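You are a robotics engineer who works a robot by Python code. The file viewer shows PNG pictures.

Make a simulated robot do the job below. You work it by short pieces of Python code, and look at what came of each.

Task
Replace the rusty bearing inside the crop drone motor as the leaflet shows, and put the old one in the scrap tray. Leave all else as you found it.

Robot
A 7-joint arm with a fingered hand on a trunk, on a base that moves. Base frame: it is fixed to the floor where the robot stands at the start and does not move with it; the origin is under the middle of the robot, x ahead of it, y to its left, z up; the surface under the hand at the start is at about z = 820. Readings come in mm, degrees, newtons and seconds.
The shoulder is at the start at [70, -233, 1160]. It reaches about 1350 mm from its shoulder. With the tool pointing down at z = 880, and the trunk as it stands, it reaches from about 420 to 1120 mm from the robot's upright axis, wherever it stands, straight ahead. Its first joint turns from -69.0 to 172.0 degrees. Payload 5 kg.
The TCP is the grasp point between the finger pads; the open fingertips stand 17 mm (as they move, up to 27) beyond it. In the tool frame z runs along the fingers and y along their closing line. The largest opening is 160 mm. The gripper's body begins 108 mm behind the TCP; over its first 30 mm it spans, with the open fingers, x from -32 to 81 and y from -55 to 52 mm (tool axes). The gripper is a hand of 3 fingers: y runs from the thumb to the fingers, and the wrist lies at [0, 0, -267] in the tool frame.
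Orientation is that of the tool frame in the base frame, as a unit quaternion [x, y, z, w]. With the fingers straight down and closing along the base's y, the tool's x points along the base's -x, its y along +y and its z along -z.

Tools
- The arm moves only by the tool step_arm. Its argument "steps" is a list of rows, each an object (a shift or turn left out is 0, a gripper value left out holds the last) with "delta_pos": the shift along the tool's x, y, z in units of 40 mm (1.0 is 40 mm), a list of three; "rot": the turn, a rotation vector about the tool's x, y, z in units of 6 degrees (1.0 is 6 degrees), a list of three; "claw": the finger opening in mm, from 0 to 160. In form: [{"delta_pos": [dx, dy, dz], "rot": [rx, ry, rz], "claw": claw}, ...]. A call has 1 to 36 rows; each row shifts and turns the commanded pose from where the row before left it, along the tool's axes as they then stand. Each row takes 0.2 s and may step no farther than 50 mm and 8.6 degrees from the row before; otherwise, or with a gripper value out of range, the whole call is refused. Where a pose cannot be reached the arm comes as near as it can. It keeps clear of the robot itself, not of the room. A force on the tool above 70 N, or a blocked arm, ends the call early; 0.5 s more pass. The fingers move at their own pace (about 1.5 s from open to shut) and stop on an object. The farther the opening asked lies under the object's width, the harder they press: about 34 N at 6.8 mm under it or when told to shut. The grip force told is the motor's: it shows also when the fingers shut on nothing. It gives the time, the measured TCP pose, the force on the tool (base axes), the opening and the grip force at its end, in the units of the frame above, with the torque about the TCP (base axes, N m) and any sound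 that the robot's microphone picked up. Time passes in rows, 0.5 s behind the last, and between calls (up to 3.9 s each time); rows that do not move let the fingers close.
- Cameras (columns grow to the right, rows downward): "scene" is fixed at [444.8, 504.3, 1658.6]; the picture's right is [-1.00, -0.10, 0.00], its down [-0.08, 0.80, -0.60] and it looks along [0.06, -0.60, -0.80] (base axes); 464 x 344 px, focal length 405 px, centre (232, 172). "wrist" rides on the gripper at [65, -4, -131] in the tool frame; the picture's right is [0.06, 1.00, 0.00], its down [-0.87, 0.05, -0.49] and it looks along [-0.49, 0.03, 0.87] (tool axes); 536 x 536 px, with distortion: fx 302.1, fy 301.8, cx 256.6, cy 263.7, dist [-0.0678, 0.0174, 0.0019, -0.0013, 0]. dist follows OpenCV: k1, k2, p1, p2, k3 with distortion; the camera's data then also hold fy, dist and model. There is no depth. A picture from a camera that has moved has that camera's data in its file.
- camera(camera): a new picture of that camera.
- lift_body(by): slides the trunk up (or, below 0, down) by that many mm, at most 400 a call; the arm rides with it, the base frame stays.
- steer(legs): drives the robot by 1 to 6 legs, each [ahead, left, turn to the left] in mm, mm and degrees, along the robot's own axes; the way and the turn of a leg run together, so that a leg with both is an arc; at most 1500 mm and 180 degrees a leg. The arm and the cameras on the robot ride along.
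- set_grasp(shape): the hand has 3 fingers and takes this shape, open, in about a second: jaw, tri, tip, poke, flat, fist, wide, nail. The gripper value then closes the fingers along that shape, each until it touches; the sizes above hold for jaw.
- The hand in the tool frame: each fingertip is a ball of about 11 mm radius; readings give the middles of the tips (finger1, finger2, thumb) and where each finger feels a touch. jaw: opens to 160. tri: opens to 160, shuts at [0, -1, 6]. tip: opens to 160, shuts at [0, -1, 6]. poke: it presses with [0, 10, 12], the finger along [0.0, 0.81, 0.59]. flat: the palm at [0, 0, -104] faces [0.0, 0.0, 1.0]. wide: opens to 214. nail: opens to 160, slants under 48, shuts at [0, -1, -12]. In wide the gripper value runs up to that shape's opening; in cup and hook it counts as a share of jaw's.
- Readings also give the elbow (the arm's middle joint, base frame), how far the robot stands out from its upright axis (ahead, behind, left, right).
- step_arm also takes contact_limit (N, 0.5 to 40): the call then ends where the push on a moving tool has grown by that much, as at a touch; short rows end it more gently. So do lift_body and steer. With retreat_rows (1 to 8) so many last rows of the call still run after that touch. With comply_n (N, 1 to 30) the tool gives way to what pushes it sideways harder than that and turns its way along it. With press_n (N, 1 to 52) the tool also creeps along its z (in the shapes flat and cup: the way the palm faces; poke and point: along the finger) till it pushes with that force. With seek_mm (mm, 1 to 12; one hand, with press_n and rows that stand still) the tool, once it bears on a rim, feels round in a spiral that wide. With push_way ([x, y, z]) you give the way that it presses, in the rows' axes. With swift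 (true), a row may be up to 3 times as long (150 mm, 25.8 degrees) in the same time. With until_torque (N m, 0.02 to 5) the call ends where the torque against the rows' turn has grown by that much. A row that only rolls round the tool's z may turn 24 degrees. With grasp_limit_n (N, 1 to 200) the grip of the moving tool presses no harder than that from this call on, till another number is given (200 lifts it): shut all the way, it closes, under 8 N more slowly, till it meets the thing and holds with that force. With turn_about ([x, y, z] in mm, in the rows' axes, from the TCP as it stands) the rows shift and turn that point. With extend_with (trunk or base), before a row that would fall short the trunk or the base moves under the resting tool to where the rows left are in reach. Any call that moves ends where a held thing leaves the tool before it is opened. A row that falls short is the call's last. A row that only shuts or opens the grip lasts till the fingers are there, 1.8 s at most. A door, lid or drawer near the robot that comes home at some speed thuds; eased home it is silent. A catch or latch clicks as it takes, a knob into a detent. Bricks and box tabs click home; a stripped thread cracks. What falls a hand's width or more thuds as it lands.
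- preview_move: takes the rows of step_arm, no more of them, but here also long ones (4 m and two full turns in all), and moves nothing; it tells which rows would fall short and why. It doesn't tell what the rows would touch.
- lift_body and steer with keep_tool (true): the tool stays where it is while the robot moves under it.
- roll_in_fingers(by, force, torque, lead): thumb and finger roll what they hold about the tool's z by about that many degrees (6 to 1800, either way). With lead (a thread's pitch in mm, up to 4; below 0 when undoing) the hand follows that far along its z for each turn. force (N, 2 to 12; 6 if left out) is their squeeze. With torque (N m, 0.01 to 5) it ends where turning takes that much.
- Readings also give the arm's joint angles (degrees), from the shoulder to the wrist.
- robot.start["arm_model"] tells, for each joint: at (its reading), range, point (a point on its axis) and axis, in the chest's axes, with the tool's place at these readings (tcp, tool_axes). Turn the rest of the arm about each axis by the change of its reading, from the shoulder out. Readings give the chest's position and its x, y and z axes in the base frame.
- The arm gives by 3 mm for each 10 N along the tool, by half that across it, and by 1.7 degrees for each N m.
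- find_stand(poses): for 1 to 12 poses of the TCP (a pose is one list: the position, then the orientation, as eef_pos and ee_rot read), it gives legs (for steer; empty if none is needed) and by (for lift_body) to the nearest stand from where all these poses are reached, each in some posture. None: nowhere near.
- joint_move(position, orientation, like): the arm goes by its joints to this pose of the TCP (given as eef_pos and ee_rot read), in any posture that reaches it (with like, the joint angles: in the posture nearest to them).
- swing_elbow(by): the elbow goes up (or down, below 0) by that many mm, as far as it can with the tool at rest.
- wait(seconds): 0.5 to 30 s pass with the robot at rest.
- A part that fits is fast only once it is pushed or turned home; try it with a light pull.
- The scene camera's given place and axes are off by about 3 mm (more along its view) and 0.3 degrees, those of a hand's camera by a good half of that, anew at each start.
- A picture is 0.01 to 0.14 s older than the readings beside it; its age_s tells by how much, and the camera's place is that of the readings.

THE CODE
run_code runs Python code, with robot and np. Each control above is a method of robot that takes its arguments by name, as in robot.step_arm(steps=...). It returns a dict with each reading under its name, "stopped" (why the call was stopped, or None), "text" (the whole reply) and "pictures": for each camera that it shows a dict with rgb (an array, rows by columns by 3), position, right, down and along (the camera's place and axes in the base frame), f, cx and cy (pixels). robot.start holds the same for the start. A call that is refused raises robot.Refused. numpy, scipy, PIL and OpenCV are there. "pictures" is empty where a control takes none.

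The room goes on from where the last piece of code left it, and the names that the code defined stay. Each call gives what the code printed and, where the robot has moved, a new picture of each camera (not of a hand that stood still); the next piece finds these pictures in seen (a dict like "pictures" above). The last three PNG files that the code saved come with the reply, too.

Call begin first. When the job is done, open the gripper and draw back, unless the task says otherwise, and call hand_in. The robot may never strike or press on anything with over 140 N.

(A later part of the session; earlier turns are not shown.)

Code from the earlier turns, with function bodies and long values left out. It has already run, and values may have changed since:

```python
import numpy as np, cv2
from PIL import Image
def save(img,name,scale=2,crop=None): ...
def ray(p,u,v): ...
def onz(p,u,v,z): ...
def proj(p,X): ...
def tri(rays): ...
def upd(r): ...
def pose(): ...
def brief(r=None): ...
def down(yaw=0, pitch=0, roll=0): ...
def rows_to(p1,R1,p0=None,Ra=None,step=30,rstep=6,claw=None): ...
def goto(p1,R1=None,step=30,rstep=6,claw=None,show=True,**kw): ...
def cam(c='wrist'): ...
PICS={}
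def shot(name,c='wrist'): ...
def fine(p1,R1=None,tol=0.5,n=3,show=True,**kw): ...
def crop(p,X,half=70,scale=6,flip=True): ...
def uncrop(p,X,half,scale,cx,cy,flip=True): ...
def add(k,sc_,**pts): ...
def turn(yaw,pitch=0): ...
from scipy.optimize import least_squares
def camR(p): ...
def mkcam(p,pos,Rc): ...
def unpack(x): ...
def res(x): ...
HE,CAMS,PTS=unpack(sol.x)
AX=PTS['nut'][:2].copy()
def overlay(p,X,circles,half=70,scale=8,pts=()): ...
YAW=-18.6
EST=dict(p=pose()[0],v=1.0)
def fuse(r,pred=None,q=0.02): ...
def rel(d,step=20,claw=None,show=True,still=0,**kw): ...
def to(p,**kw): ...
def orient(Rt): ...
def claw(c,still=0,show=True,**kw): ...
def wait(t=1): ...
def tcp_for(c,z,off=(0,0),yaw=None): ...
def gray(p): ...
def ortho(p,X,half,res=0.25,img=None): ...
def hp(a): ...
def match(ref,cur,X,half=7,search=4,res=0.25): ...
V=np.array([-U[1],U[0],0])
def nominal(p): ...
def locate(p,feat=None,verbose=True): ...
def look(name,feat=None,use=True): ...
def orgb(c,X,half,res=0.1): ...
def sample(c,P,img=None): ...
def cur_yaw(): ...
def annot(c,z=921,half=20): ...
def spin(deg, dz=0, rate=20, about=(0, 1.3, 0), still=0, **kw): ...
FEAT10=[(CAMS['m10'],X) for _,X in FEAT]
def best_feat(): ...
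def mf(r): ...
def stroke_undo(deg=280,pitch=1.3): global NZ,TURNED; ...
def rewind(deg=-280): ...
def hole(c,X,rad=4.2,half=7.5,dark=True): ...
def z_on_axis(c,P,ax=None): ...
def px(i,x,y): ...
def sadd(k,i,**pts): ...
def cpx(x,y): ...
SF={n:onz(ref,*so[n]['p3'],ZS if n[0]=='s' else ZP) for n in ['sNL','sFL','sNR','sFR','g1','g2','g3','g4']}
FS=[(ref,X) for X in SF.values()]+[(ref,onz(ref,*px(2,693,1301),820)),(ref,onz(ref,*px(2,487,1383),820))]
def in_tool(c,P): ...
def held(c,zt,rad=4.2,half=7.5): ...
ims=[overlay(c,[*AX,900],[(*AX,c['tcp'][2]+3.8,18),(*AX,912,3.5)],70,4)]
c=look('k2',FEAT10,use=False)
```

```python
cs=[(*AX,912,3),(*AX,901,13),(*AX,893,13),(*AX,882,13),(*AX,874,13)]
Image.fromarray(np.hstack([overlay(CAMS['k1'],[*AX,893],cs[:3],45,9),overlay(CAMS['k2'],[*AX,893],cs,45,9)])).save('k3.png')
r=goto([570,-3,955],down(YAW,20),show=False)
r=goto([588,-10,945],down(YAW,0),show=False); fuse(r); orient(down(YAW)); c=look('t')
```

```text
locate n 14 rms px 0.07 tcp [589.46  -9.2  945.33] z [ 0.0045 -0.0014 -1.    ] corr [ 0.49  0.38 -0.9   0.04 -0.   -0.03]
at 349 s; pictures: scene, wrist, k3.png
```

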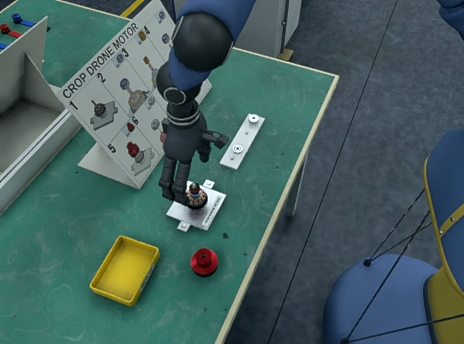

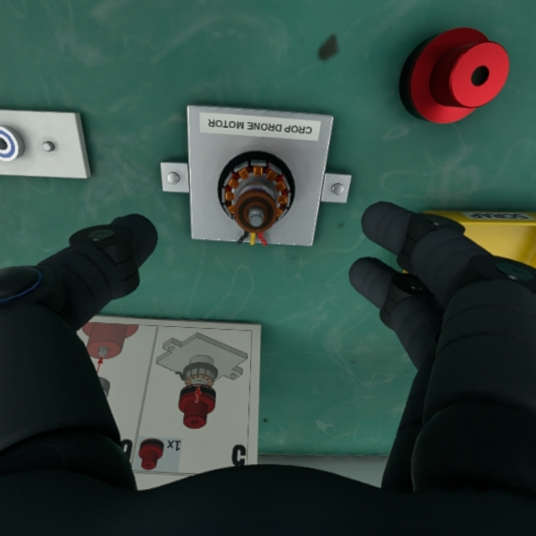

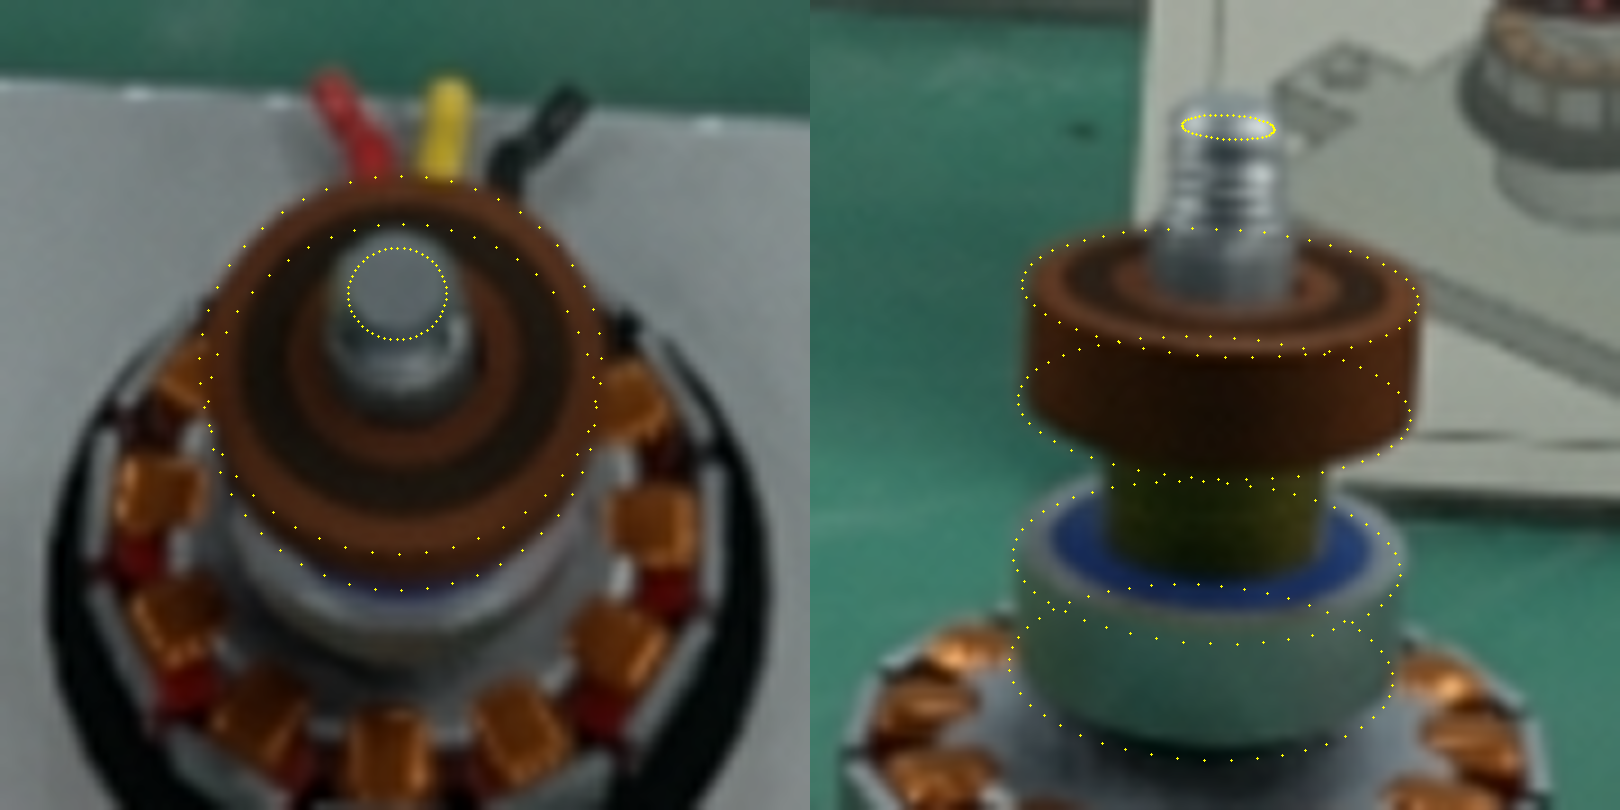

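```python
def servo(p,feat=None,tol=0.45,n=4,name='t',gain=0.7,verbose=False,**kw):
    p=np.array(p,float)
    r=to(p,still=1,show=False,**kw)
    for i in range(n):
        c=locate(shot(name),feat,verbose=verbose); CAMS[name]=c
        if c['n']>=3: EST.update(p=c['tcp'].copy(),v=0.04)
        e=p-c['tcp']
        if r['stopped'] or np.linalg.norm(e)<tol or i==n-1: break
        r=rel(gain*e,still=1,show=False,**kw)
    print('servo tcp',c['tcp'].round(2),'err',e.round(2),'n',c['n'],'z',c['Rt'].apply([0,0,1]).round(4),'F',mf(r),r['stopped'])
    return c
claw(44,show=False)
c=servo(tcp_for(AX,925,(0,1.7)))
c=servo(tcp_for(AX,903.3,(0,1.7)),contact_limit=5,name='r0')
r=claw(0,still=6,grasp_limit_n=7); c=look('r1')
Image.fromarray(np.hstack([overlay(CAMS[k],[*AX,898],[(*AX,901.3,13)],60,6) for k in ['r0','r1']])).save('r.png')
```

```text
servo tcp [587.51 -11.   924.82] err [-0.17 -0.15  0.18] n 12 z [ 4.5e-03 -9.0e-04 -1.0e+00] F [ 1.   0.4 -0.4] None
servo tcp [587.37 -11.01 903.01] err [-0.02 -0.15  0.29] n 11 z [ 0.0043 -0.0021 -1.    ] F [-0.7  0.4  0.7] None
t 356.8 pos [587.9, -11.6, 903.6] yaw -18.5 z [ 0.006 -0.003 -1.   ] F [0.6, 0.7, 0.0] T [0.03, 0.01, -0.04] open 16.8 gf 4.9 stop None
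    mean force [0.22, 0.22, 0.03]
    touch [[9.1, 11.9, 5.8], [-8.7, 10.2, 6.0], [0.7, -10.5, 5.5]]
    joints allow a turn about the tool's z of [70.0, -280.0]
    tips [[15.6, 18.8, 6.2], [-14.8, 16.5, 6.5], [0.1, -20.9, 4.1]]
locate n 11 rms px 0.09 tcp [587.6  -11.67 902.65] z [ 0.0038 -0.0012 -1.    ] corr [-0.16 -0.23 -0.66 -0.1   0.03 -0.01]
at 357 s; pictures: scene, wrist, r.png
```

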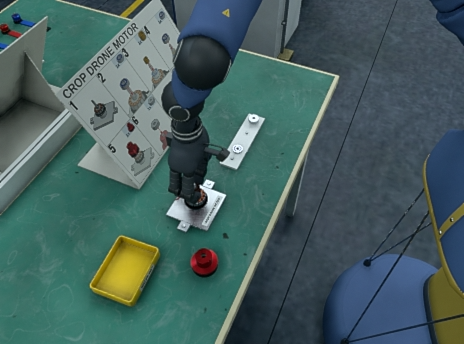

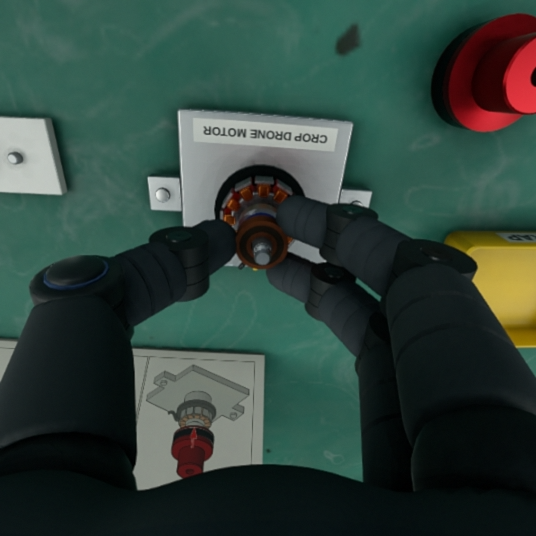

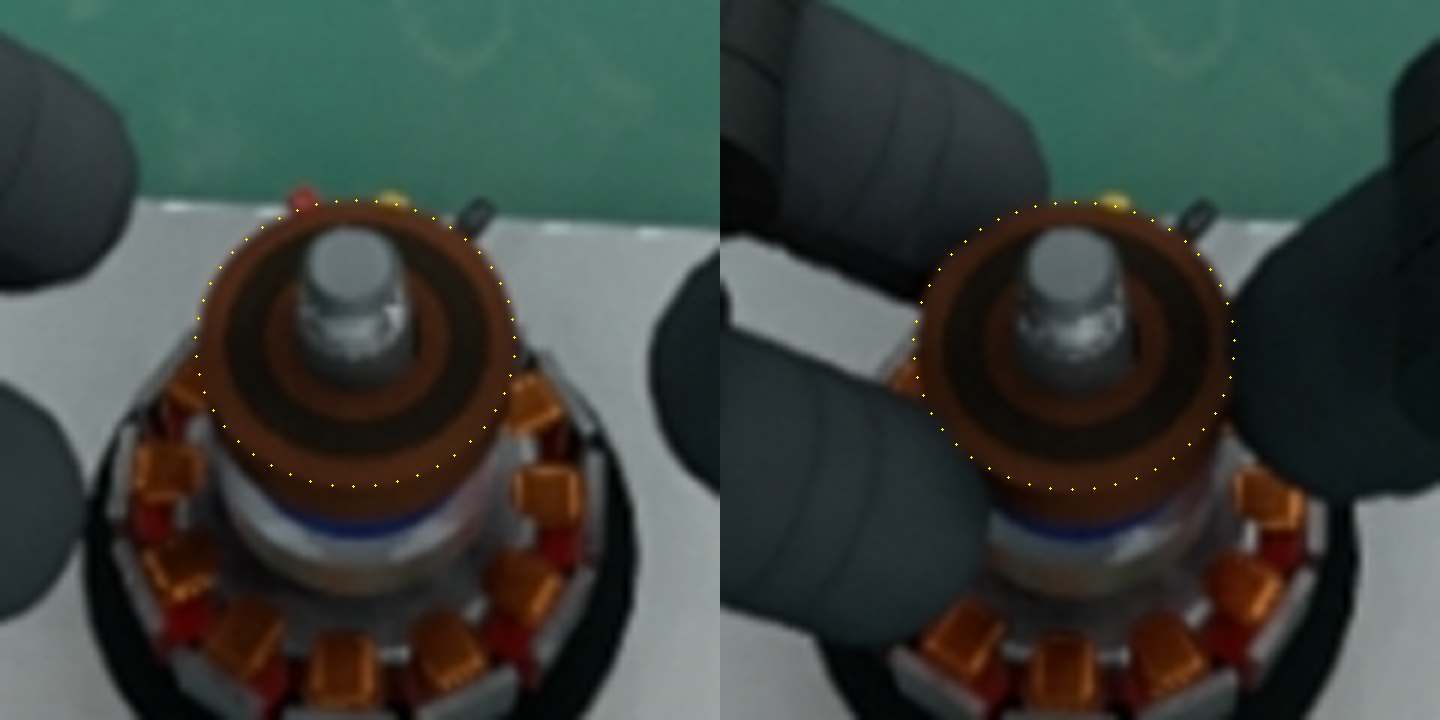

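```python
wait(0.5)
r=rel([0,0,5],step=1,still=2,contact_limit=6); c=look('r2')
if not r['stopped']:
    r=rel([0,0,25],step=2,still=2,contact_limit=6); c=look('r3')
Image.fromarray(np.hstack([overlay(CAMS[k],[*AX,CAMS[k]['tcp'][2]-5],[(*AX,CAMS[k]['tcp'][2]-1.35,13)],60,6) for k in ['r2','r3'] if k in CAMS])).save('r2.png')
```

```text
t 357.3 pos [587.9, -11.6, 903.6] yaw -18.5 z [ 0.006 -0.003 -1.   ] F [1.6, 1.8, -0.2] T [0.0, -0.01, 0.02] open 17.0 gf 4.9 stop None
    mean force [1.31, 0.9, 0.03]
    touch [[9.8, 11.9, 5.7], [-9.6, 9.8, 6.2], [0.9, -10.7, 4.5]]
t 358.9 pos [588.5, -12.5, 909.1] yaw -18.5 z [ 0.006 -0.003 -1.   ] F [0.4, 0.3, -0.4] T [-0.04, -0.01, -0.03] open 16.0 gf 4.9 stop None
    mean force [0.4, 0.4, -0.49]
    touch [[9.0, 12.2, 6.2], [-8.5, 9.2, 7.6], [0.8, -11.2, 5.3]]
    joints allow a turn about the tool's z of [70.0, -280.0]
    est [587.7  -11.76 907.8 ]
locate n 11 rms px 0.07 tcp [587.82 -11.59 908.8 ] z [ 0.0029 -0.0018 -1.    ] corr [-0.08 -0.03  0.24 -0.05  0.01  0.07]
t 362.1 pos [588.5, -13.3, 934.0] yaw -18.5 z [ 0.006 -0.003 -1.   ] F [-0.3, -0.1, -0.6] T [0.01, 0.01, 0.01] open 15.5 gf 4.8 stop None
    mean force [-0.3, -0.05, -0.34]
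    touch [[8.9, 11.7, 6.0], [-8.8, 9.9, 7.1], [1.2, -10.9, 5.2]]
    joints allow a turn about the tool's z of [70.0, -280.0]
    est [587.9  -11.8  933.83]
locate n 11 rms px 0.07 tcp [587.43 -11.3  932.95] z [ 0.0032 -0.0022 -1.    ] corr [-0.61  0.3  -0.54  0.03  0.12 -0.01]
at 362 s; pictures: scene, wrist, r2.png
```

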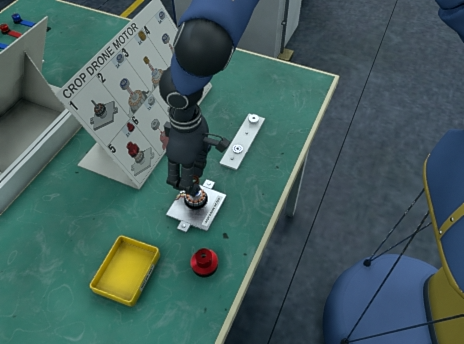

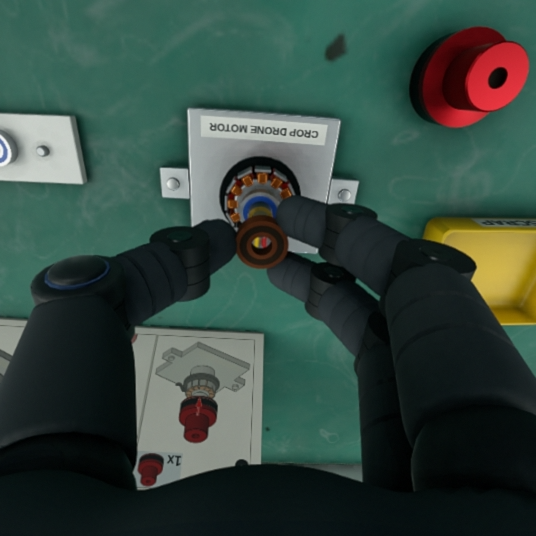

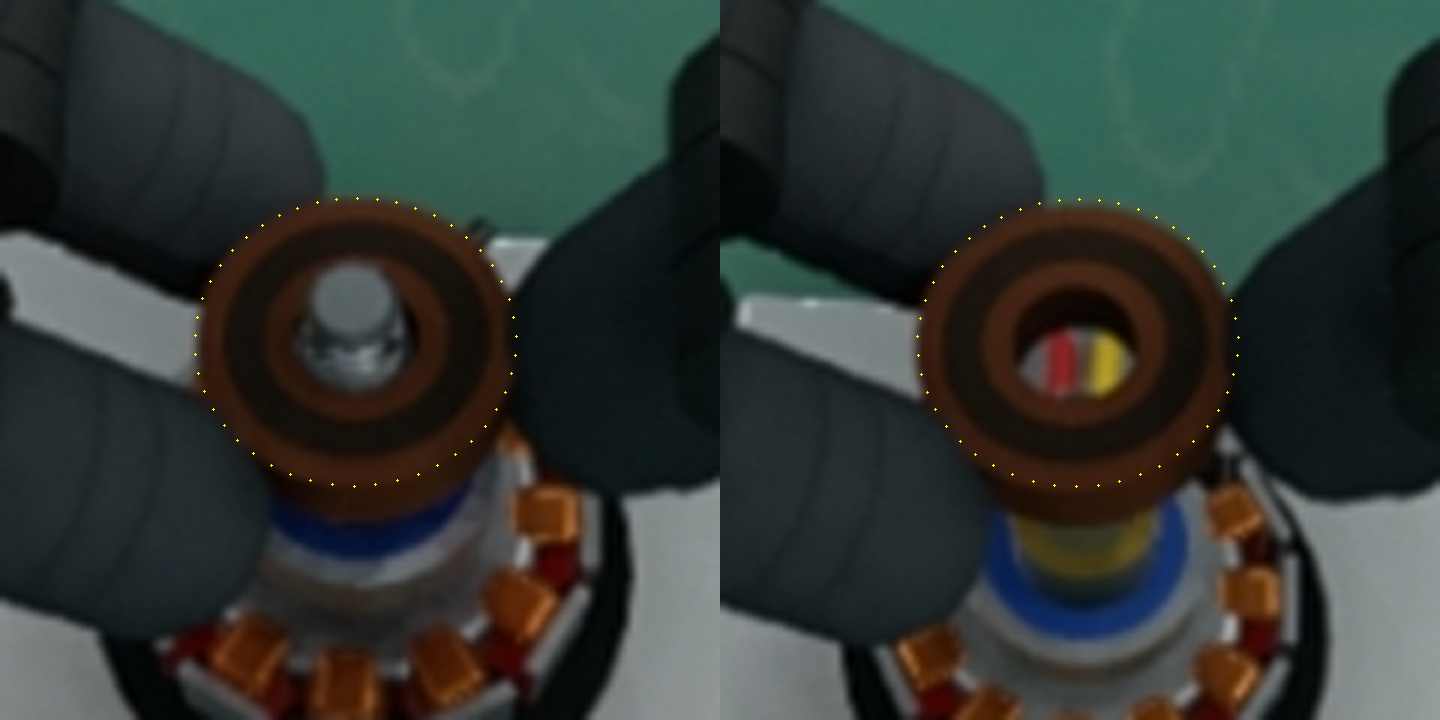

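```python
rel([0,0,20],step=8,show=False)
to([650,90,950],step=15,still=1); c=look('y0',use=False)
to([760,150,940],step=15,still=1); c=look('y1',use=False)
Image.fromarray(np.hstack([cv2.resize(CAMS[k]['rgb'][0:300],None,fx=1.5,fy=1.5,interpolation=cv2.INTER_CUBIC) for k in ['y0','y1']])).save('y.png')
```

```text
t 365.3 pos [651.3, 88.4, 950.7] yaw -18.5 z [ 0.004 -0.003 -1.   ] F [0.6, 0.0, -0.1] T [0.0, -0.01, -0.05] open 15.5 gf 4.7 stop None
    touch [[9.6, 12.2, 5.7], [-8.5, 10.2, 6.8], [0.9, -11.0, 5.3]]
    joints allow a turn about the tool's z of [70.0, -290.0]
    est [650.49  89.39 950.27]
locate n 10 rms px 0.33 tcp [652.2   89.41 951.25] z [ 0.006 -0.004 -1.   ] corr [ 0.7   1.33  0.19 -0.11 -0.16 -0.21]
t 367.4 pos [760.1, 148.0, 939.1] yaw -18.4 z [ 0.002 -0.002 -1.   ] F [0.8, 0.4, 0.1] T [-0.04, 0.0, 0.04] open 15.5 gf 5.1 stop None
    touch [[8.9, 12.1, 6.1], [-8.7, 9.8, 7.1], [1.0, -10.6, 5.1]]
    joints allow a turn about the tool's z of [90.0, -280.0]
    est [760.05 149.04 939.57]
locate n 1 rms px 0.03 tcp [761.49 148.9  939.21] z [ 0.0058 -0.0013 -1.    ] corr [ 1.34  0.02 -0.11  0.01 -0.16  0.06]
at 367 s; pictures: scene, wrist, y.png
```

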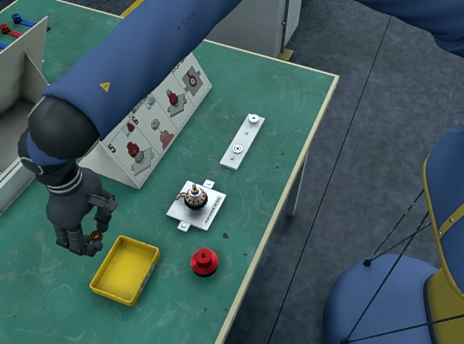

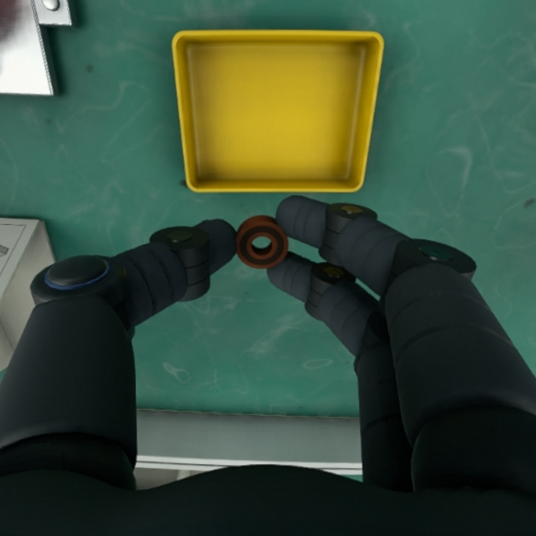

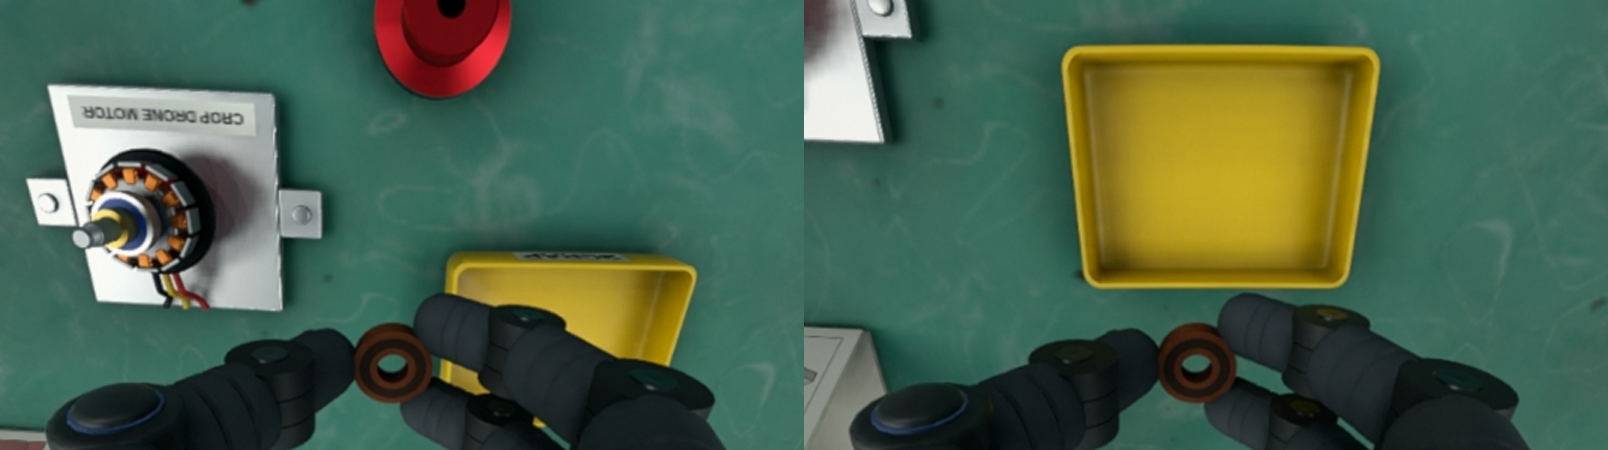

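```python
a,b=nominal(PICS['y0']),nominal(PICS['y1'])
c1,e=tri([ray(a,298,177),ray(b,172,30.7)]); print(c1,e)
c2,e=tri([ray(a,465,176),ray(b,384.7,31)]); print(c2,e)
zr=(c1[2]+c2[2])/2
cor=np.array([onz(b,u,v,zr) for u,v in [(172,30.7),(384.7,31),(363,192),(187,192)]]); print(cor.round(1)); TR=cor.mean(0); print(TR)
e=(cor[1]-cor[0])+(cor[2]-cor[3]); TY=np.degrees(np.arctan2(e[1],e[0]))-90; print(TY,np.linalg.norm(e)/2)
to([TR[0],TR[1],900],step=15,still=1); orient(down(TY))
r=to([TR[0],TR[1],846],step=4,contact_limit=2.5); c=look('y2',use=False)
```

```text
[649.28109675 123.71610604 847.76128797] [np.float64(2.248183011461947), np.float64(2.24818301146203)]
[681.10459049 250.16415063 849.05735431] [np.float64(0.09237567236463576), np.float64(0.09237567236468933)]
[[648.4 125.8 848.4]
 [681.  250.5 848.4]
 [779.  226.5 848.4]
 [745.1  98.8 848.4]]
[713.38105617 175.4154095  848.40932114]
-14.753628063273553 130.4693463473729
t 369.0 pos [713.2, 176.4, 900.5] yaw -18.5 z [ 0.006 -0.001 -1.   ] F [0.2, -0.7, -0.4] T [-0.04, 0.02, -0.01] open 15.5 gf 5.0 stop None
    touch [[9.6, 11.7, 5.8], [-9.3, 9.6, 7.1], [1.4, -11.3, 4.4]]
    joints allow a turn about the tool's z of [80.0, -290.0]
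    est [713.31 175.81 900.2 ]
t 372.8 pos [714.5, 175.9, 844.7] yaw -15.1 z [-0.006 -0.001 -1.   ] F [-0.5, -0.3, -1.0] T [0.04, 0.0, -0.02] open 15.5 gf 5.2 stop None
    touch [[9.3, 12.5, 6.2], [-9.4, 9.6, 6.4], [1.0, -11.2, 4.6]]
    joints allow a turn about the tool's z of [80.0, -280.0]
    est [713.76 175.58 845.56]
locate n 0 rms px -1.00 tcp [714.05 176.77 845.05] z [-0.0072 -0.0014 -1.    ] corr [0. 0. 0. 0. 0. 0.]
at 373 s; pictures: scene, wrist
```

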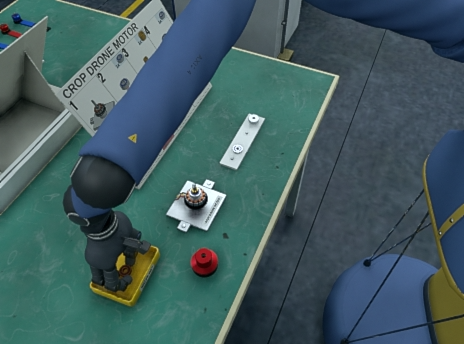

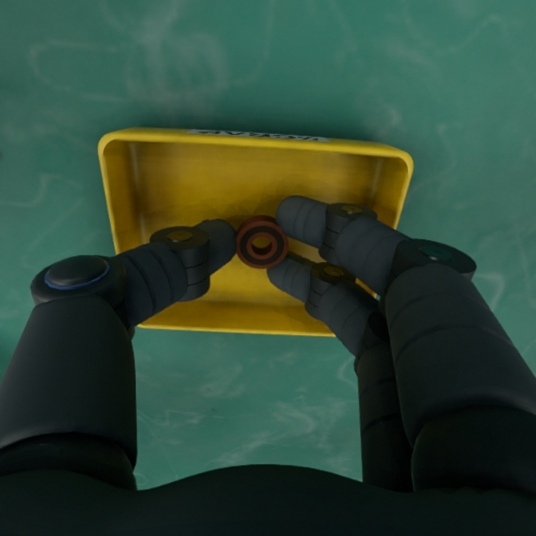

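```python
r=rel([0,0,-3],step=1,contact_limit=2)
claw(30,still=2)
c=look('y3',use=False)
r=rel([0,0,70],step=8,still=1); claw(60,show=False)
c=look('y4',use=False)
```

```text
t 374.3 pos [713.5, 176.3, 843.7] yaw -15.1 z [-0.006 -0.001 -1.   ] F [0.6, 0.2, 0.8] T [0.03, -0.02, 0.01] open 15.6 gf 5.0 stop stopped in row 3: the force on the tool changed by as much as was asked; the commanded pose now lies on the row's line, as far along as the tool got
    touch [[9.1, 12.7, 6.5], [-11.5, 11.6, 11.3], [1.1, -10.8, 4.2]]
    joints allow a turn about the tool's z of [80.0, -280.0]
    stopped in row 3 the force on the tool changed by as much as was asked; the commanded pose now lies on the row's line, as far along as the tool got
    est [713.5 176.3 843.7]
t 375.9 pos [713.4, 176.4, 843.5] yaw -15.1 z [-0.006 -0.001 -1.   ] F [-0.2, -0.2, 0.5] T [-0.02, 0.0, 0.01] open 30.4 gf 0.0 stop None
    mean force [0.23, -0.09, 0.3]
    joints allow a turn about the tool's z of [80.0, -280.0]
    tips [[14.7, 26.3, 5.8], [-14.6, 24.6, 5.5], [-0.5, -27.1, 4.7]]
locate n 0 rms px -1.00 tcp [713.83 177.04 843.51] z [-5.4e-03 -6.0e-04 -1.0e+00] corr [0. 0. 0. 0. 0. 0.]
t 378.1 pos [713.4, 175.9, 913.2] yaw -15.1 z [-0.006 -0.001 -1.   ] F [0.1, 0.0, -0.5] T [0.05, -0.02, -0.01] open 30.7 gf 0.1 stop None
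    joints allow a turn about the tool's z of [80.0, -280.0]
    est [713.45 176.08 913.43]
locate n 2 rms px 0.58 tcp [715.47 178.75 914.61] z [ 3.6e-03 -6.0e-04 -1.0e+00] corr [ 0.44  1.81  0.09  0.03 -0.5  -0.09]
at 379 s; pictures: scene, wrist
```

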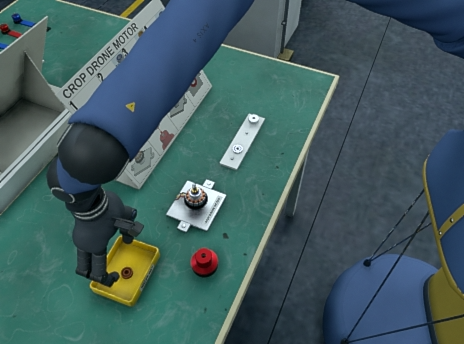

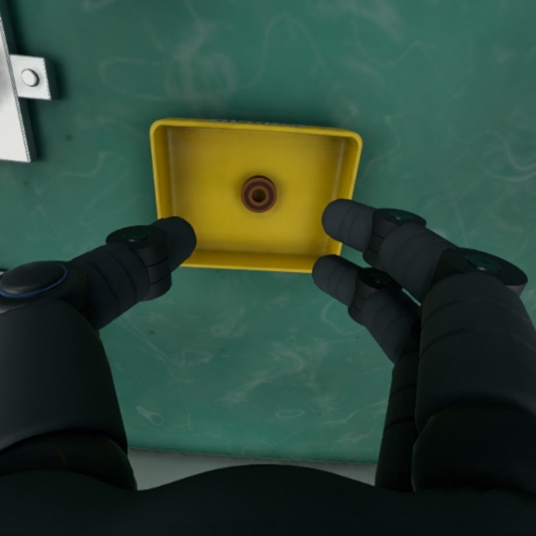

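```python
rel([0,0,50],step=20,show=False); orient(down(YAW))
to([588,-10,960],step=25,claw=100,still=1); orient(down(YAW)); c=look('k4')
BR=np.array([503.3,-190.1,834.8])
to([503,-190,930],step=25,still=1); c=look('q0',FS)
to([503,-190,880],step=25,still=1); c=look('q1',FS)
orient(down(55)); c=look('q2',FS)
ims=[crop(CAMS['k4'],[*AX,890],45,5)]+[overlay(CAMS[k],BR,[(*BR,13),(*BR,5)],45,5) for k in ['q0','q1','q2']]
Image.fromarray(np.vstack([np.hstack(ims[:2]),np.hstack(ims[2:])])).save('q.png')
```

```text
t 383.1 pos [587.6, -9.9, 961.8] yaw -18.4 z [ 0.001  0.004 -1.   ] F [-0.6, 0.3, 0.1] T [0.0, -0.02, 0.0] open 98.3 gf 0.1 stop None
    joints allow a turn about the tool's z of [70.0, -280.0]
    est [587.73  -9.93 961.21]
locate n 14 rms px 0.07 tcp [587.64  -9.51 960.53] z [ 0.0023 -0.0068 -1.    ] corr [ 0.17 -0.1  -0.3  -0.01  0.    0.08]
t 386.1 pos [500.8, -188.8, 929.6] yaw -18.5 z [ 0.003 -0.005 -1.   ] F [1.1, -0.1, 0.8] T [-0.01, 0.0, -0.01] open 98.3 gf 0.1 stop None
    joints allow a turn about the tool's z of [70.0, -270.0]
    est [ 501.71 -189.3   929.77]
locate n 6 rms px 0.55 tcp [ 500.82 -188.16  930.2 ] z [ 0.0021 -0.0025 -1.    ] corr [ 0.36  0.2   0.52  0.2  -0.08 -0.03]
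t 387.2 pos [503.1, -193.6, 880.7] yaw -18.5 z [ 0.001 -0.006 -1.   ] F [0.4, -0.3, -0.7] T [0.0, -0.01, 0.01] open 98.3 gf 0.0 stop None
    joints allow a turn about the tool's z of [70.0, -270.0]
    est [ 503.1 -193.6  880.7]
locate n 5 rms px 0.89 tcp [ 502.75 -191.16  880.73] z [ 0.001  -0.0025 -1.    ] corr [ 0.24  0.99 -0.15  0.21  0.01  0.08]
locate n 6 rms px 0.16 tcp [ 503.8  -191.2   880.06] z [ 0.      0.0055 -1.    ] corr [ 0.57  0.91  0.56  0.07 -0.08 -0.15]
at 390 s; pictures: scene, wrist, q.png
```

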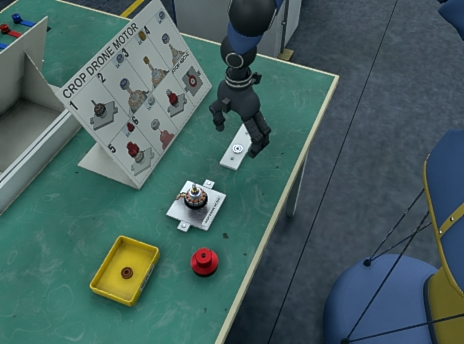

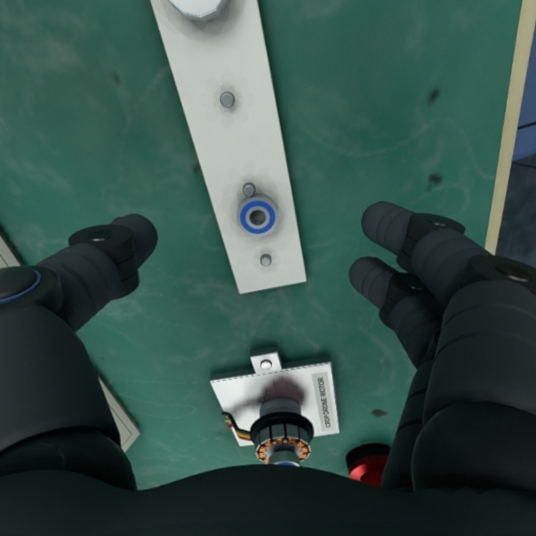

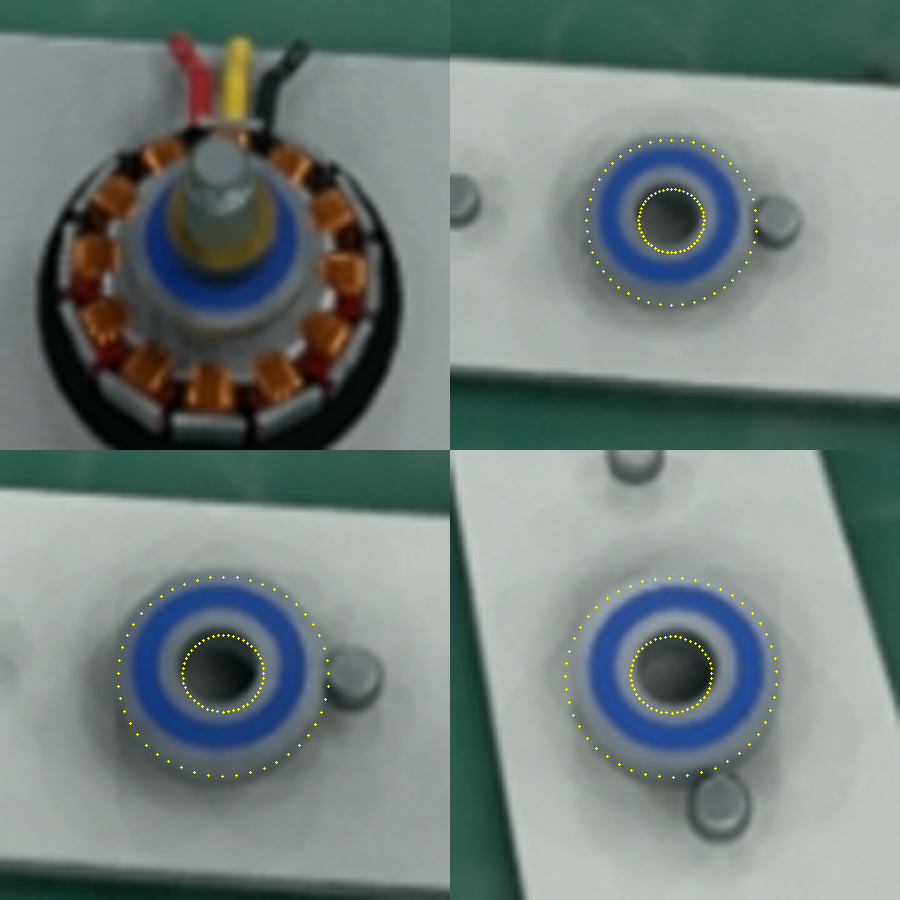

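```python
def blue(c):
    im=c['rgb'].astype(np.float32); return im[...,2]-im[...,0]
def ring_edges(c,X,N=60):
    b=blue(c); X=np.array(X,float)
    for it in range(2):
        t=np.linspace(0,2*np.pi,N,endpoint=False); rr=np.arange(4.5,13.6,0.05)
        P=X+np.stack([np.outer(np.cos(t),rr),np.outer(np.sin(t),rr),np.zeros((N,len(rr)))],-1)
        S=sample(c,P,b); E=[]
        pk=np.median(S.max(1))
        for i in range(N):
            s_=S[i]; j=s_.argmax()
            if s_[j]<0.7*pk: continue
            out=[]
            for d in (-1,1):
                k=j; lo=(s_[:j+1] if d<0 else s_[j:]).min(); th=(s_[j]+lo)/2
                if lo>0.5*s_[j]: break
                while 0<k<len(rr)-1 and s_[k]>th: k+=d
                f=(th-s_[k])/(s_[k-d]-s_[k]+1e-9); out.append(P[i,k]+f*(P[i,k-d]-P[i,k]))
            if len(out)==2 and 2.3<np.linalg.norm(out[0]-out[1])<5: E.append(out)
        E=np.array(E); m=E.mean(1)[:,:2]
        A=np.c_[2*m,np.ones(len(m))]; so_=np.linalg.lstsq(A,(m**2).sum(1),rcond=None)[0]; X=np.array([*so_[:2],X[2]])
    return E,X
def ring_fit(c,X,rmid=None,tilt=True,z=None):
    E,X=ring_edges(c,X); o=c['position']; D=E-o
    def f(x):
        n=np.array([x[3],x[4],1.]); n/=np.linalg.norm(n); C_=x[:3]
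        Q=o+D*(((C_-o)@n)/(D@n))[...,None]; r_=np.linalg.norm(Q-C_,axis=-1)
        pri=[(x[5]-rmid)*100 if rmid else (x[2]-X[2])*100]
        if z is not None: pri.append((x[2]-z[0])/z[1]*0.05)
        if not tilt: pri+=[x[3]*1e3,x[4]*1e3]
        return np.concatenate([r_.mean(1)-x[5],pri])
    so_=least_squares(f,[*X,0,0,9.],loss='soft_l1',f_scale=0.1); x=so_.x
    return dict(c=x[:3],tilt=np.degrees(x[3:5]),r=x[5],rms=np.sqrt(np.mean(so_.fun[:len(E)]**2)),n=len(E))
rays=[]
for k in ['q0','q1','q2','p3n','p2n','p11']:
    f=ring_fit(CAMS[k],BR+[0,0,0.5]); print(k,{a:np.round(b,3) for a,b in f.items()})
    o=CAMS[k]['position']; rays.append((o,(f['c']-o)/np.linalg.norm(f['c']-o)))
print(tri(rays))
```

```text
q0 {'c': array([ 504.373, -189.862,  835.3  ]), 'tilt': array([-0.857, -0.06 ]), 'r': np.float64(9.094), 'rms': np.float64(0.016), 'n': np.int64(60)}
q1 {'c': array([ 504.35 , -189.835,  835.3  ]), 'tilt': array([ 0.053, -0.162]), 'r': np.float64(9.132), 'rms': np.float64(0.022), 'n': np.int64(60)}
q2 {'c': array([ 504.31 , -189.686,  835.3  ]), 'tilt': array([0.11 , 0.347]), 'r': np.float64(9.133), 'rms': np.float64(0.013), 'n': np.int64(60)}
p3n {'c': array([ 504.359, -189.686,  835.3  ]), 'tilt': array([ 0.233, -0.591]), 'r': np.float64(9.12), 'rms': np.float64(0.016), 'n': np.int64(60)}
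p2n {'c': array([ 503.073, -189.602,  835.3  ]), 'tilt': array([-0.617, -0.085]), 'r': np.float64(9.131), 'rms': np.float64(0.019), 'n': np.int64(60)}
p11 {'c': array([ 504.601, -189.776,  835.3  ]), 'tilt': array([ 0.388, -0.389]), 'r': np.float64(9.126), 'rms': np.float64(0.019), 'n': np.int64(60)}
(array([ 503.94892079, -189.80807224,  836.25678247]), [np.float64(0.13796463702172884), np.float64(0.07293081661850902), np.float64(0.26177695990271144), np.float64(0.24802542919872017), np.float64(0.9847841828248559), np.float64(0.3700505096877534)])
at 390 s; pictures: none, as the robot has not moved
```

```python
BR=np.array([504.35,-189.8,835.3]); RM=9.125
r=upd(robot.set_grasp(shape='nail'))
claw(36,still=2)
def brg_tool(c,guess):
    f=ring_fit(c,guess,rmid=RM); n=np.array([*np.radians(f['tilt']),1]); n/=np.linalg.norm(n)
    T=in_tool(c,f['c']); nt=c['Rt'].inv().apply(n)
    print('bearing world',f['c'].round(2),'tilt',f['tilt'].round(2),'| tool',T.round(2),'tilt in tool',np.degrees(nt[:2]).round(2),'rms %.3f n %d'%(f['rms'],f['n']))
    return f,T
FS2=[(CAMS['q2'],SF[k]) for k in ['sNL','sFL','g1','g3']]+[(CAMS['q2'],BR)]+[(CAMS['q2'],onz(CAMS['q2'],u,v,820)) for u,v in [(433,96),(435,180),(117,78)]]
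c=servo(tcp_for(BR,850,(0,1.5),yaw=55),FS2,name='q3'); f,T=brg_tool(c,BR)
Image.fromarray(crop(c,BR,100,5)).save('q3.png')
```

```text
t 393.6 pos [502.7, -192.5, 879.5] yaw 54.9 z [-0.002  0.004 -1.   ] F [0.2, -1.1, -0.1] T [-0.01, 0.0, 0.02] open 36.4 gf 0.1 stop None
    mean force [-0.08, -0.08, -0.04]
    joints allow a turn about the tool's z of [140.0, -200.0]
    tips [[14.9, 28.1, -12.8], [-14.8, 28.0, -11.7], [0.4, -30.3, -12.8]]
servo tcp [ 505.87 -190.89  849.8 ] err [-0.29  0.23  0.2 ] n 7 z [-2.0e-04  6.6e-03 -1.0e+00] F [-0.4  0.4  0.6] None
bearing world [ 504.22 -189.86  835.83] tilt [0.47 0.47] | tool [ 0.18  1.89 13.98] tilt in tool [-0.96  0.11] rms 0.019 n 60
at 395 s; pictures: scene, wrist, q3.png
```

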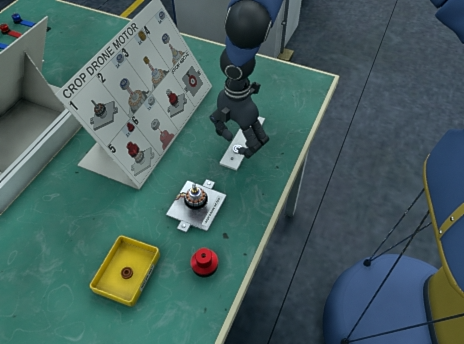

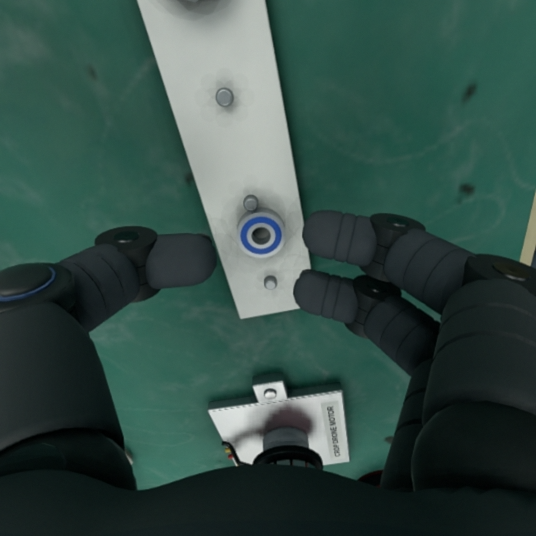

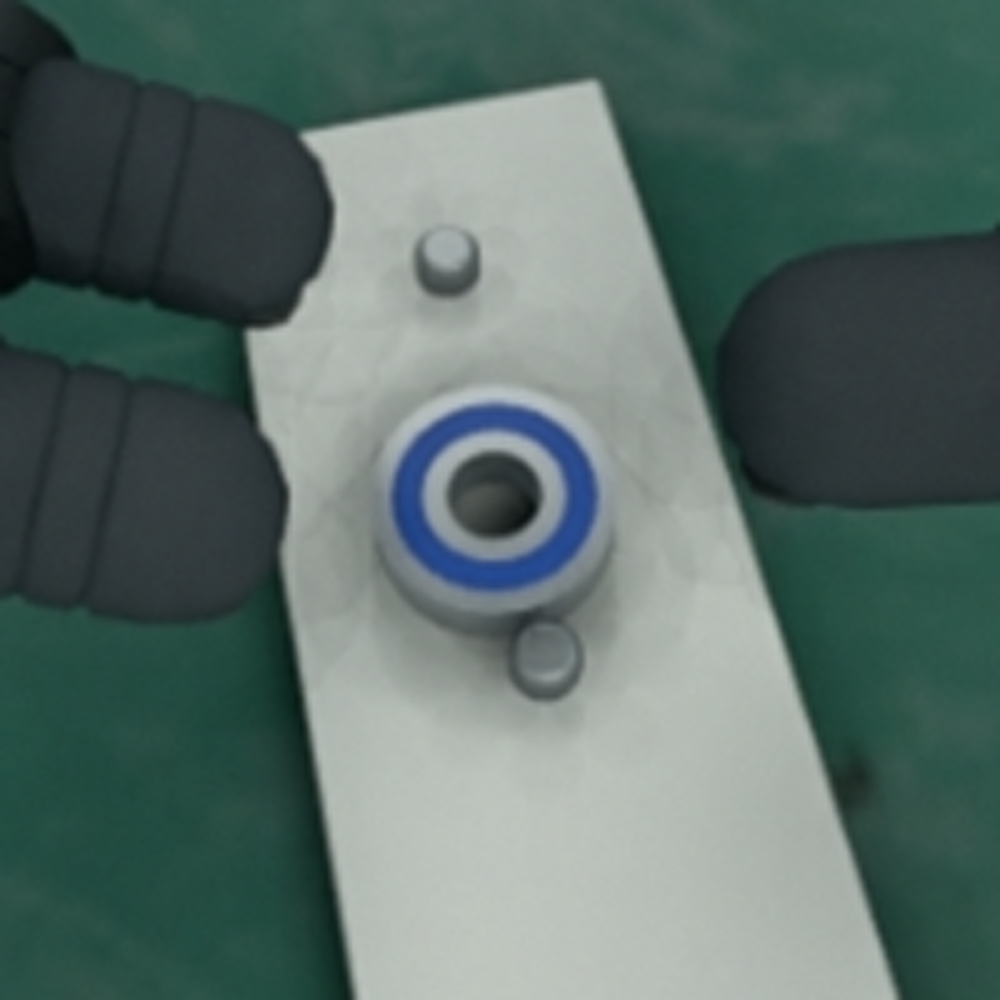

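```python
claw(31,still=1)
r=to(tcp_for(BR,836,(0,1.5),yaw=55),step=3,still=1,contact_limit=2.5); c=look('q4',FS2); f,T=brg_tool(c,BR)
if not r['stopped']:
    r=to(tcp_for(BR,824,(0,1.5),yaw=55),step=1,contact_limit=2.5); c=look('q5',FS2); f,T=brg_tool(c,BR)
print(r['fingertips'])
Image.fromarray(crop(c,BR,100,5)).save('q5.png')
```

```text
t 396.3 pos [505.4, -191.5, 849.8] yaw 54.9 z [-0.002  0.004 -1.   ] F [-0.6, -0.5, -0.1] T [0.03, 0.02, -0.01] open 31.4 gf 0.0 stop None
    mean force [0.06, -0.02, -0.02]
    joints allow a turn about the tool's z of [140.0, -200.0]
    tips [[14.6, 26.3, -12.0], [-15.9, 25.9, -11.9], [-0.4, -27.0, -12.9]]
t 398.0 pos [504.6, -190.7, 836.0] yaw 54.9 z [-0.002  0.004 -1.   ] F [-0.5, 0.5, 0.1] T [-0.02, 0.0, -0.01] open 31.2 gf 0.0 stop None
    joints allow a turn about the tool's z of [140.0, -200.0]
    est [ 505.47 -190.66  836.  ]
locate n 7 rms px 0.14 tcp [ 505.37 -190.23  835.71] z [-6.e-04  5.e-03 -1.e+00] corr [-0.06  0.25 -0.78  0.04 -0.04 -0.01]
bearing world [ 504.3  -189.71  835.52] tilt [ 0.13 -0.11] | tool [0.19 1.17 0.2 ] tilt in tool [-0.2   0.02] rms 0.023 n 60
t 400.9 pos [504.8, -190.8, 827.7] yaw 54.9 z [-0.002  0.004 -1.   ] F [0.8, 0.0, 3.8] T [-0.01, 0.01, 0.01] open 30.7 gf 0.0 stop stopped in row 12: the force on the tool changed by as much as was asked; the commanded pose now lies on the row's line, as far along as the tool got
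    touch [[18.7, 18.6, -1.8], [-12.8, 20.3, -0.8], [0.9, -26.0, -0.5]]
    joints allow a turn about the tool's z of [150.0, -200.0]
    stopped in row 12 the force on the tool changed by as much as was asked; the commanded pose now lies on the row's line, as far along as the tool got
    est [ 504.8 -190.8  827.7]
locate n 8 rms px 0.19 tcp [ 505.8  -190.11  826.54] z [-3.0e-04  4.6e-03 -1.0e+00] corr [ 0.87  0.48 -0.78 -0.06 -0.03  0.02]
bearing world [ 504.28 -189.75  835.61] tilt [ 0.07 -0.01] | tool [ 0.54  1.48 -9.06] tilt in tool [-0.24  0.1 ] rms 0.019 n 60
[[14.6, 26.3, -12.0], [-15.9, 25.9, -11.9], [0.2, -27.5, -13.1]]
at 401 s; pictures: scene, wrist, q5.png
```

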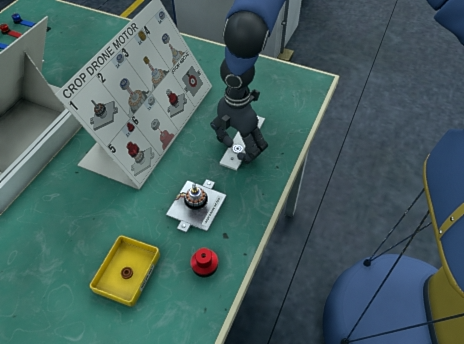

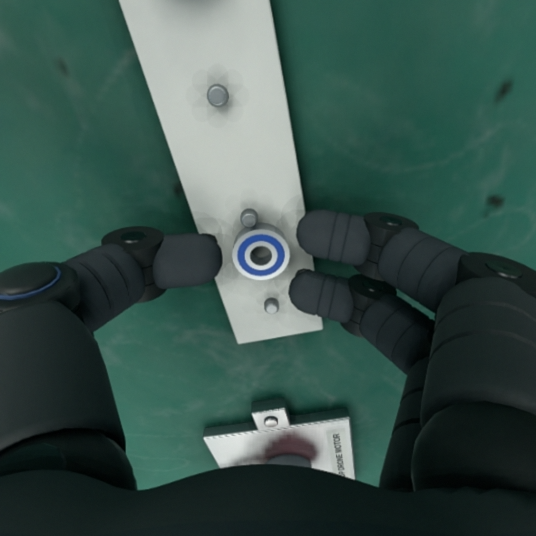

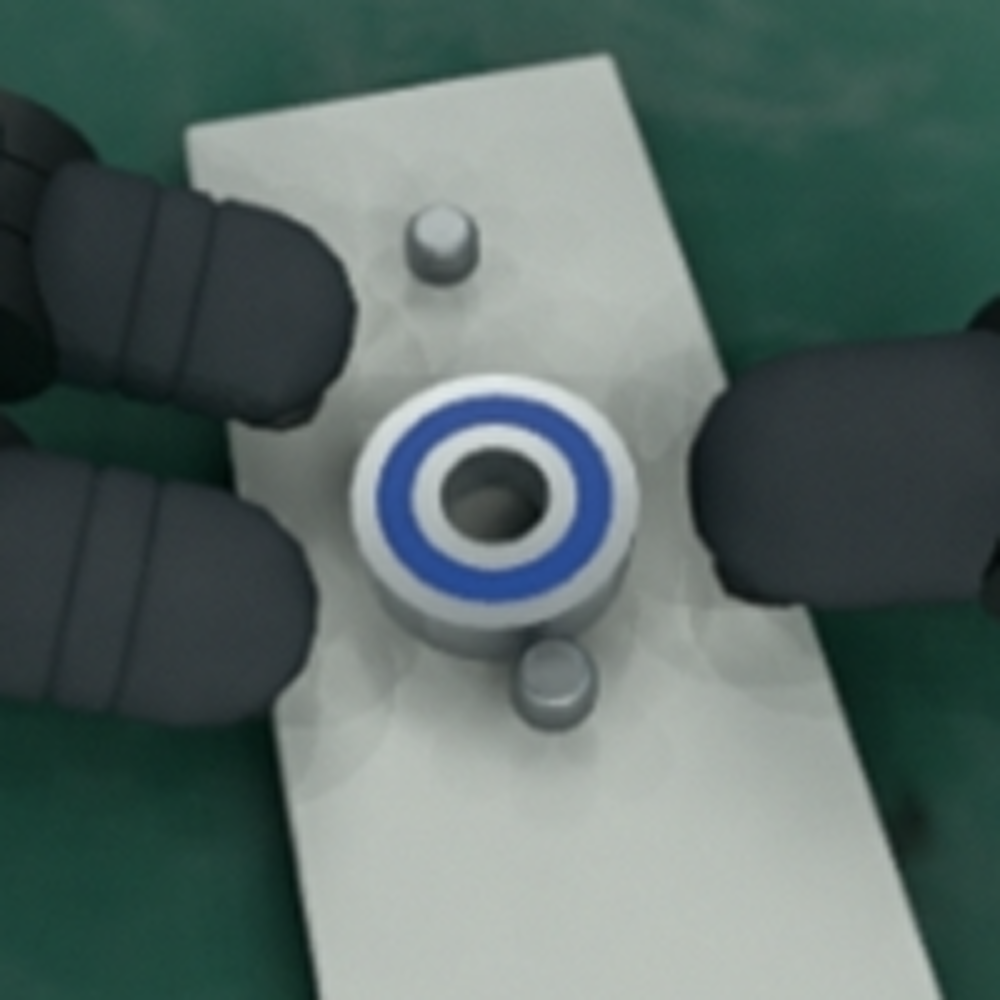

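```python
r=claw(0,still=4,grasp_limit_n=5,press_n=3)
c=look('q6',FS2); f,T=brg_tool(c,BR)
Image.fromarray(crop(c,BR,80,6)).save('q6.png')
```

```text
t 402.4 pos [504.7, -190.8, 827.6] yaw 54.9 z [-0.003  0.005 -1.   ] F [0.0, 0.5, 1.8] T [0.04, 0.01, -0.02] open 14.7 gf 5.4 stop None
    mean force [-0.19, 0.17, 2.58]
    touch [[9.9, 12.0, -2.4], [-8.1, 9.9, -6.2], [-0.1, -10.6, -9.1]]
    joints allow a turn about the tool's z of [150.0, -200.0]
    tips [[15.2, 18.0, -11.9], [-15.0, 16.2, -12.2], [-0.4, -21.0, -13.0]]
locate n 7 rms px 0.21 tcp [ 505.62 -190.13  826.35] z [-0.001   0.0037 -1.    ] corr [ 0.76  0.7  -0.77 -0.1  -0.04  0.02]
bearing world [ 504.61 -189.4   835.06] tilt [ 0.73 -1.06] | tool [-0.03  1.27 -8.7 ] tilt in tool [ 0.31 -1.03] rms 0.048 n 60
at 402 s; pictures: scene, wrist, q6.png
```

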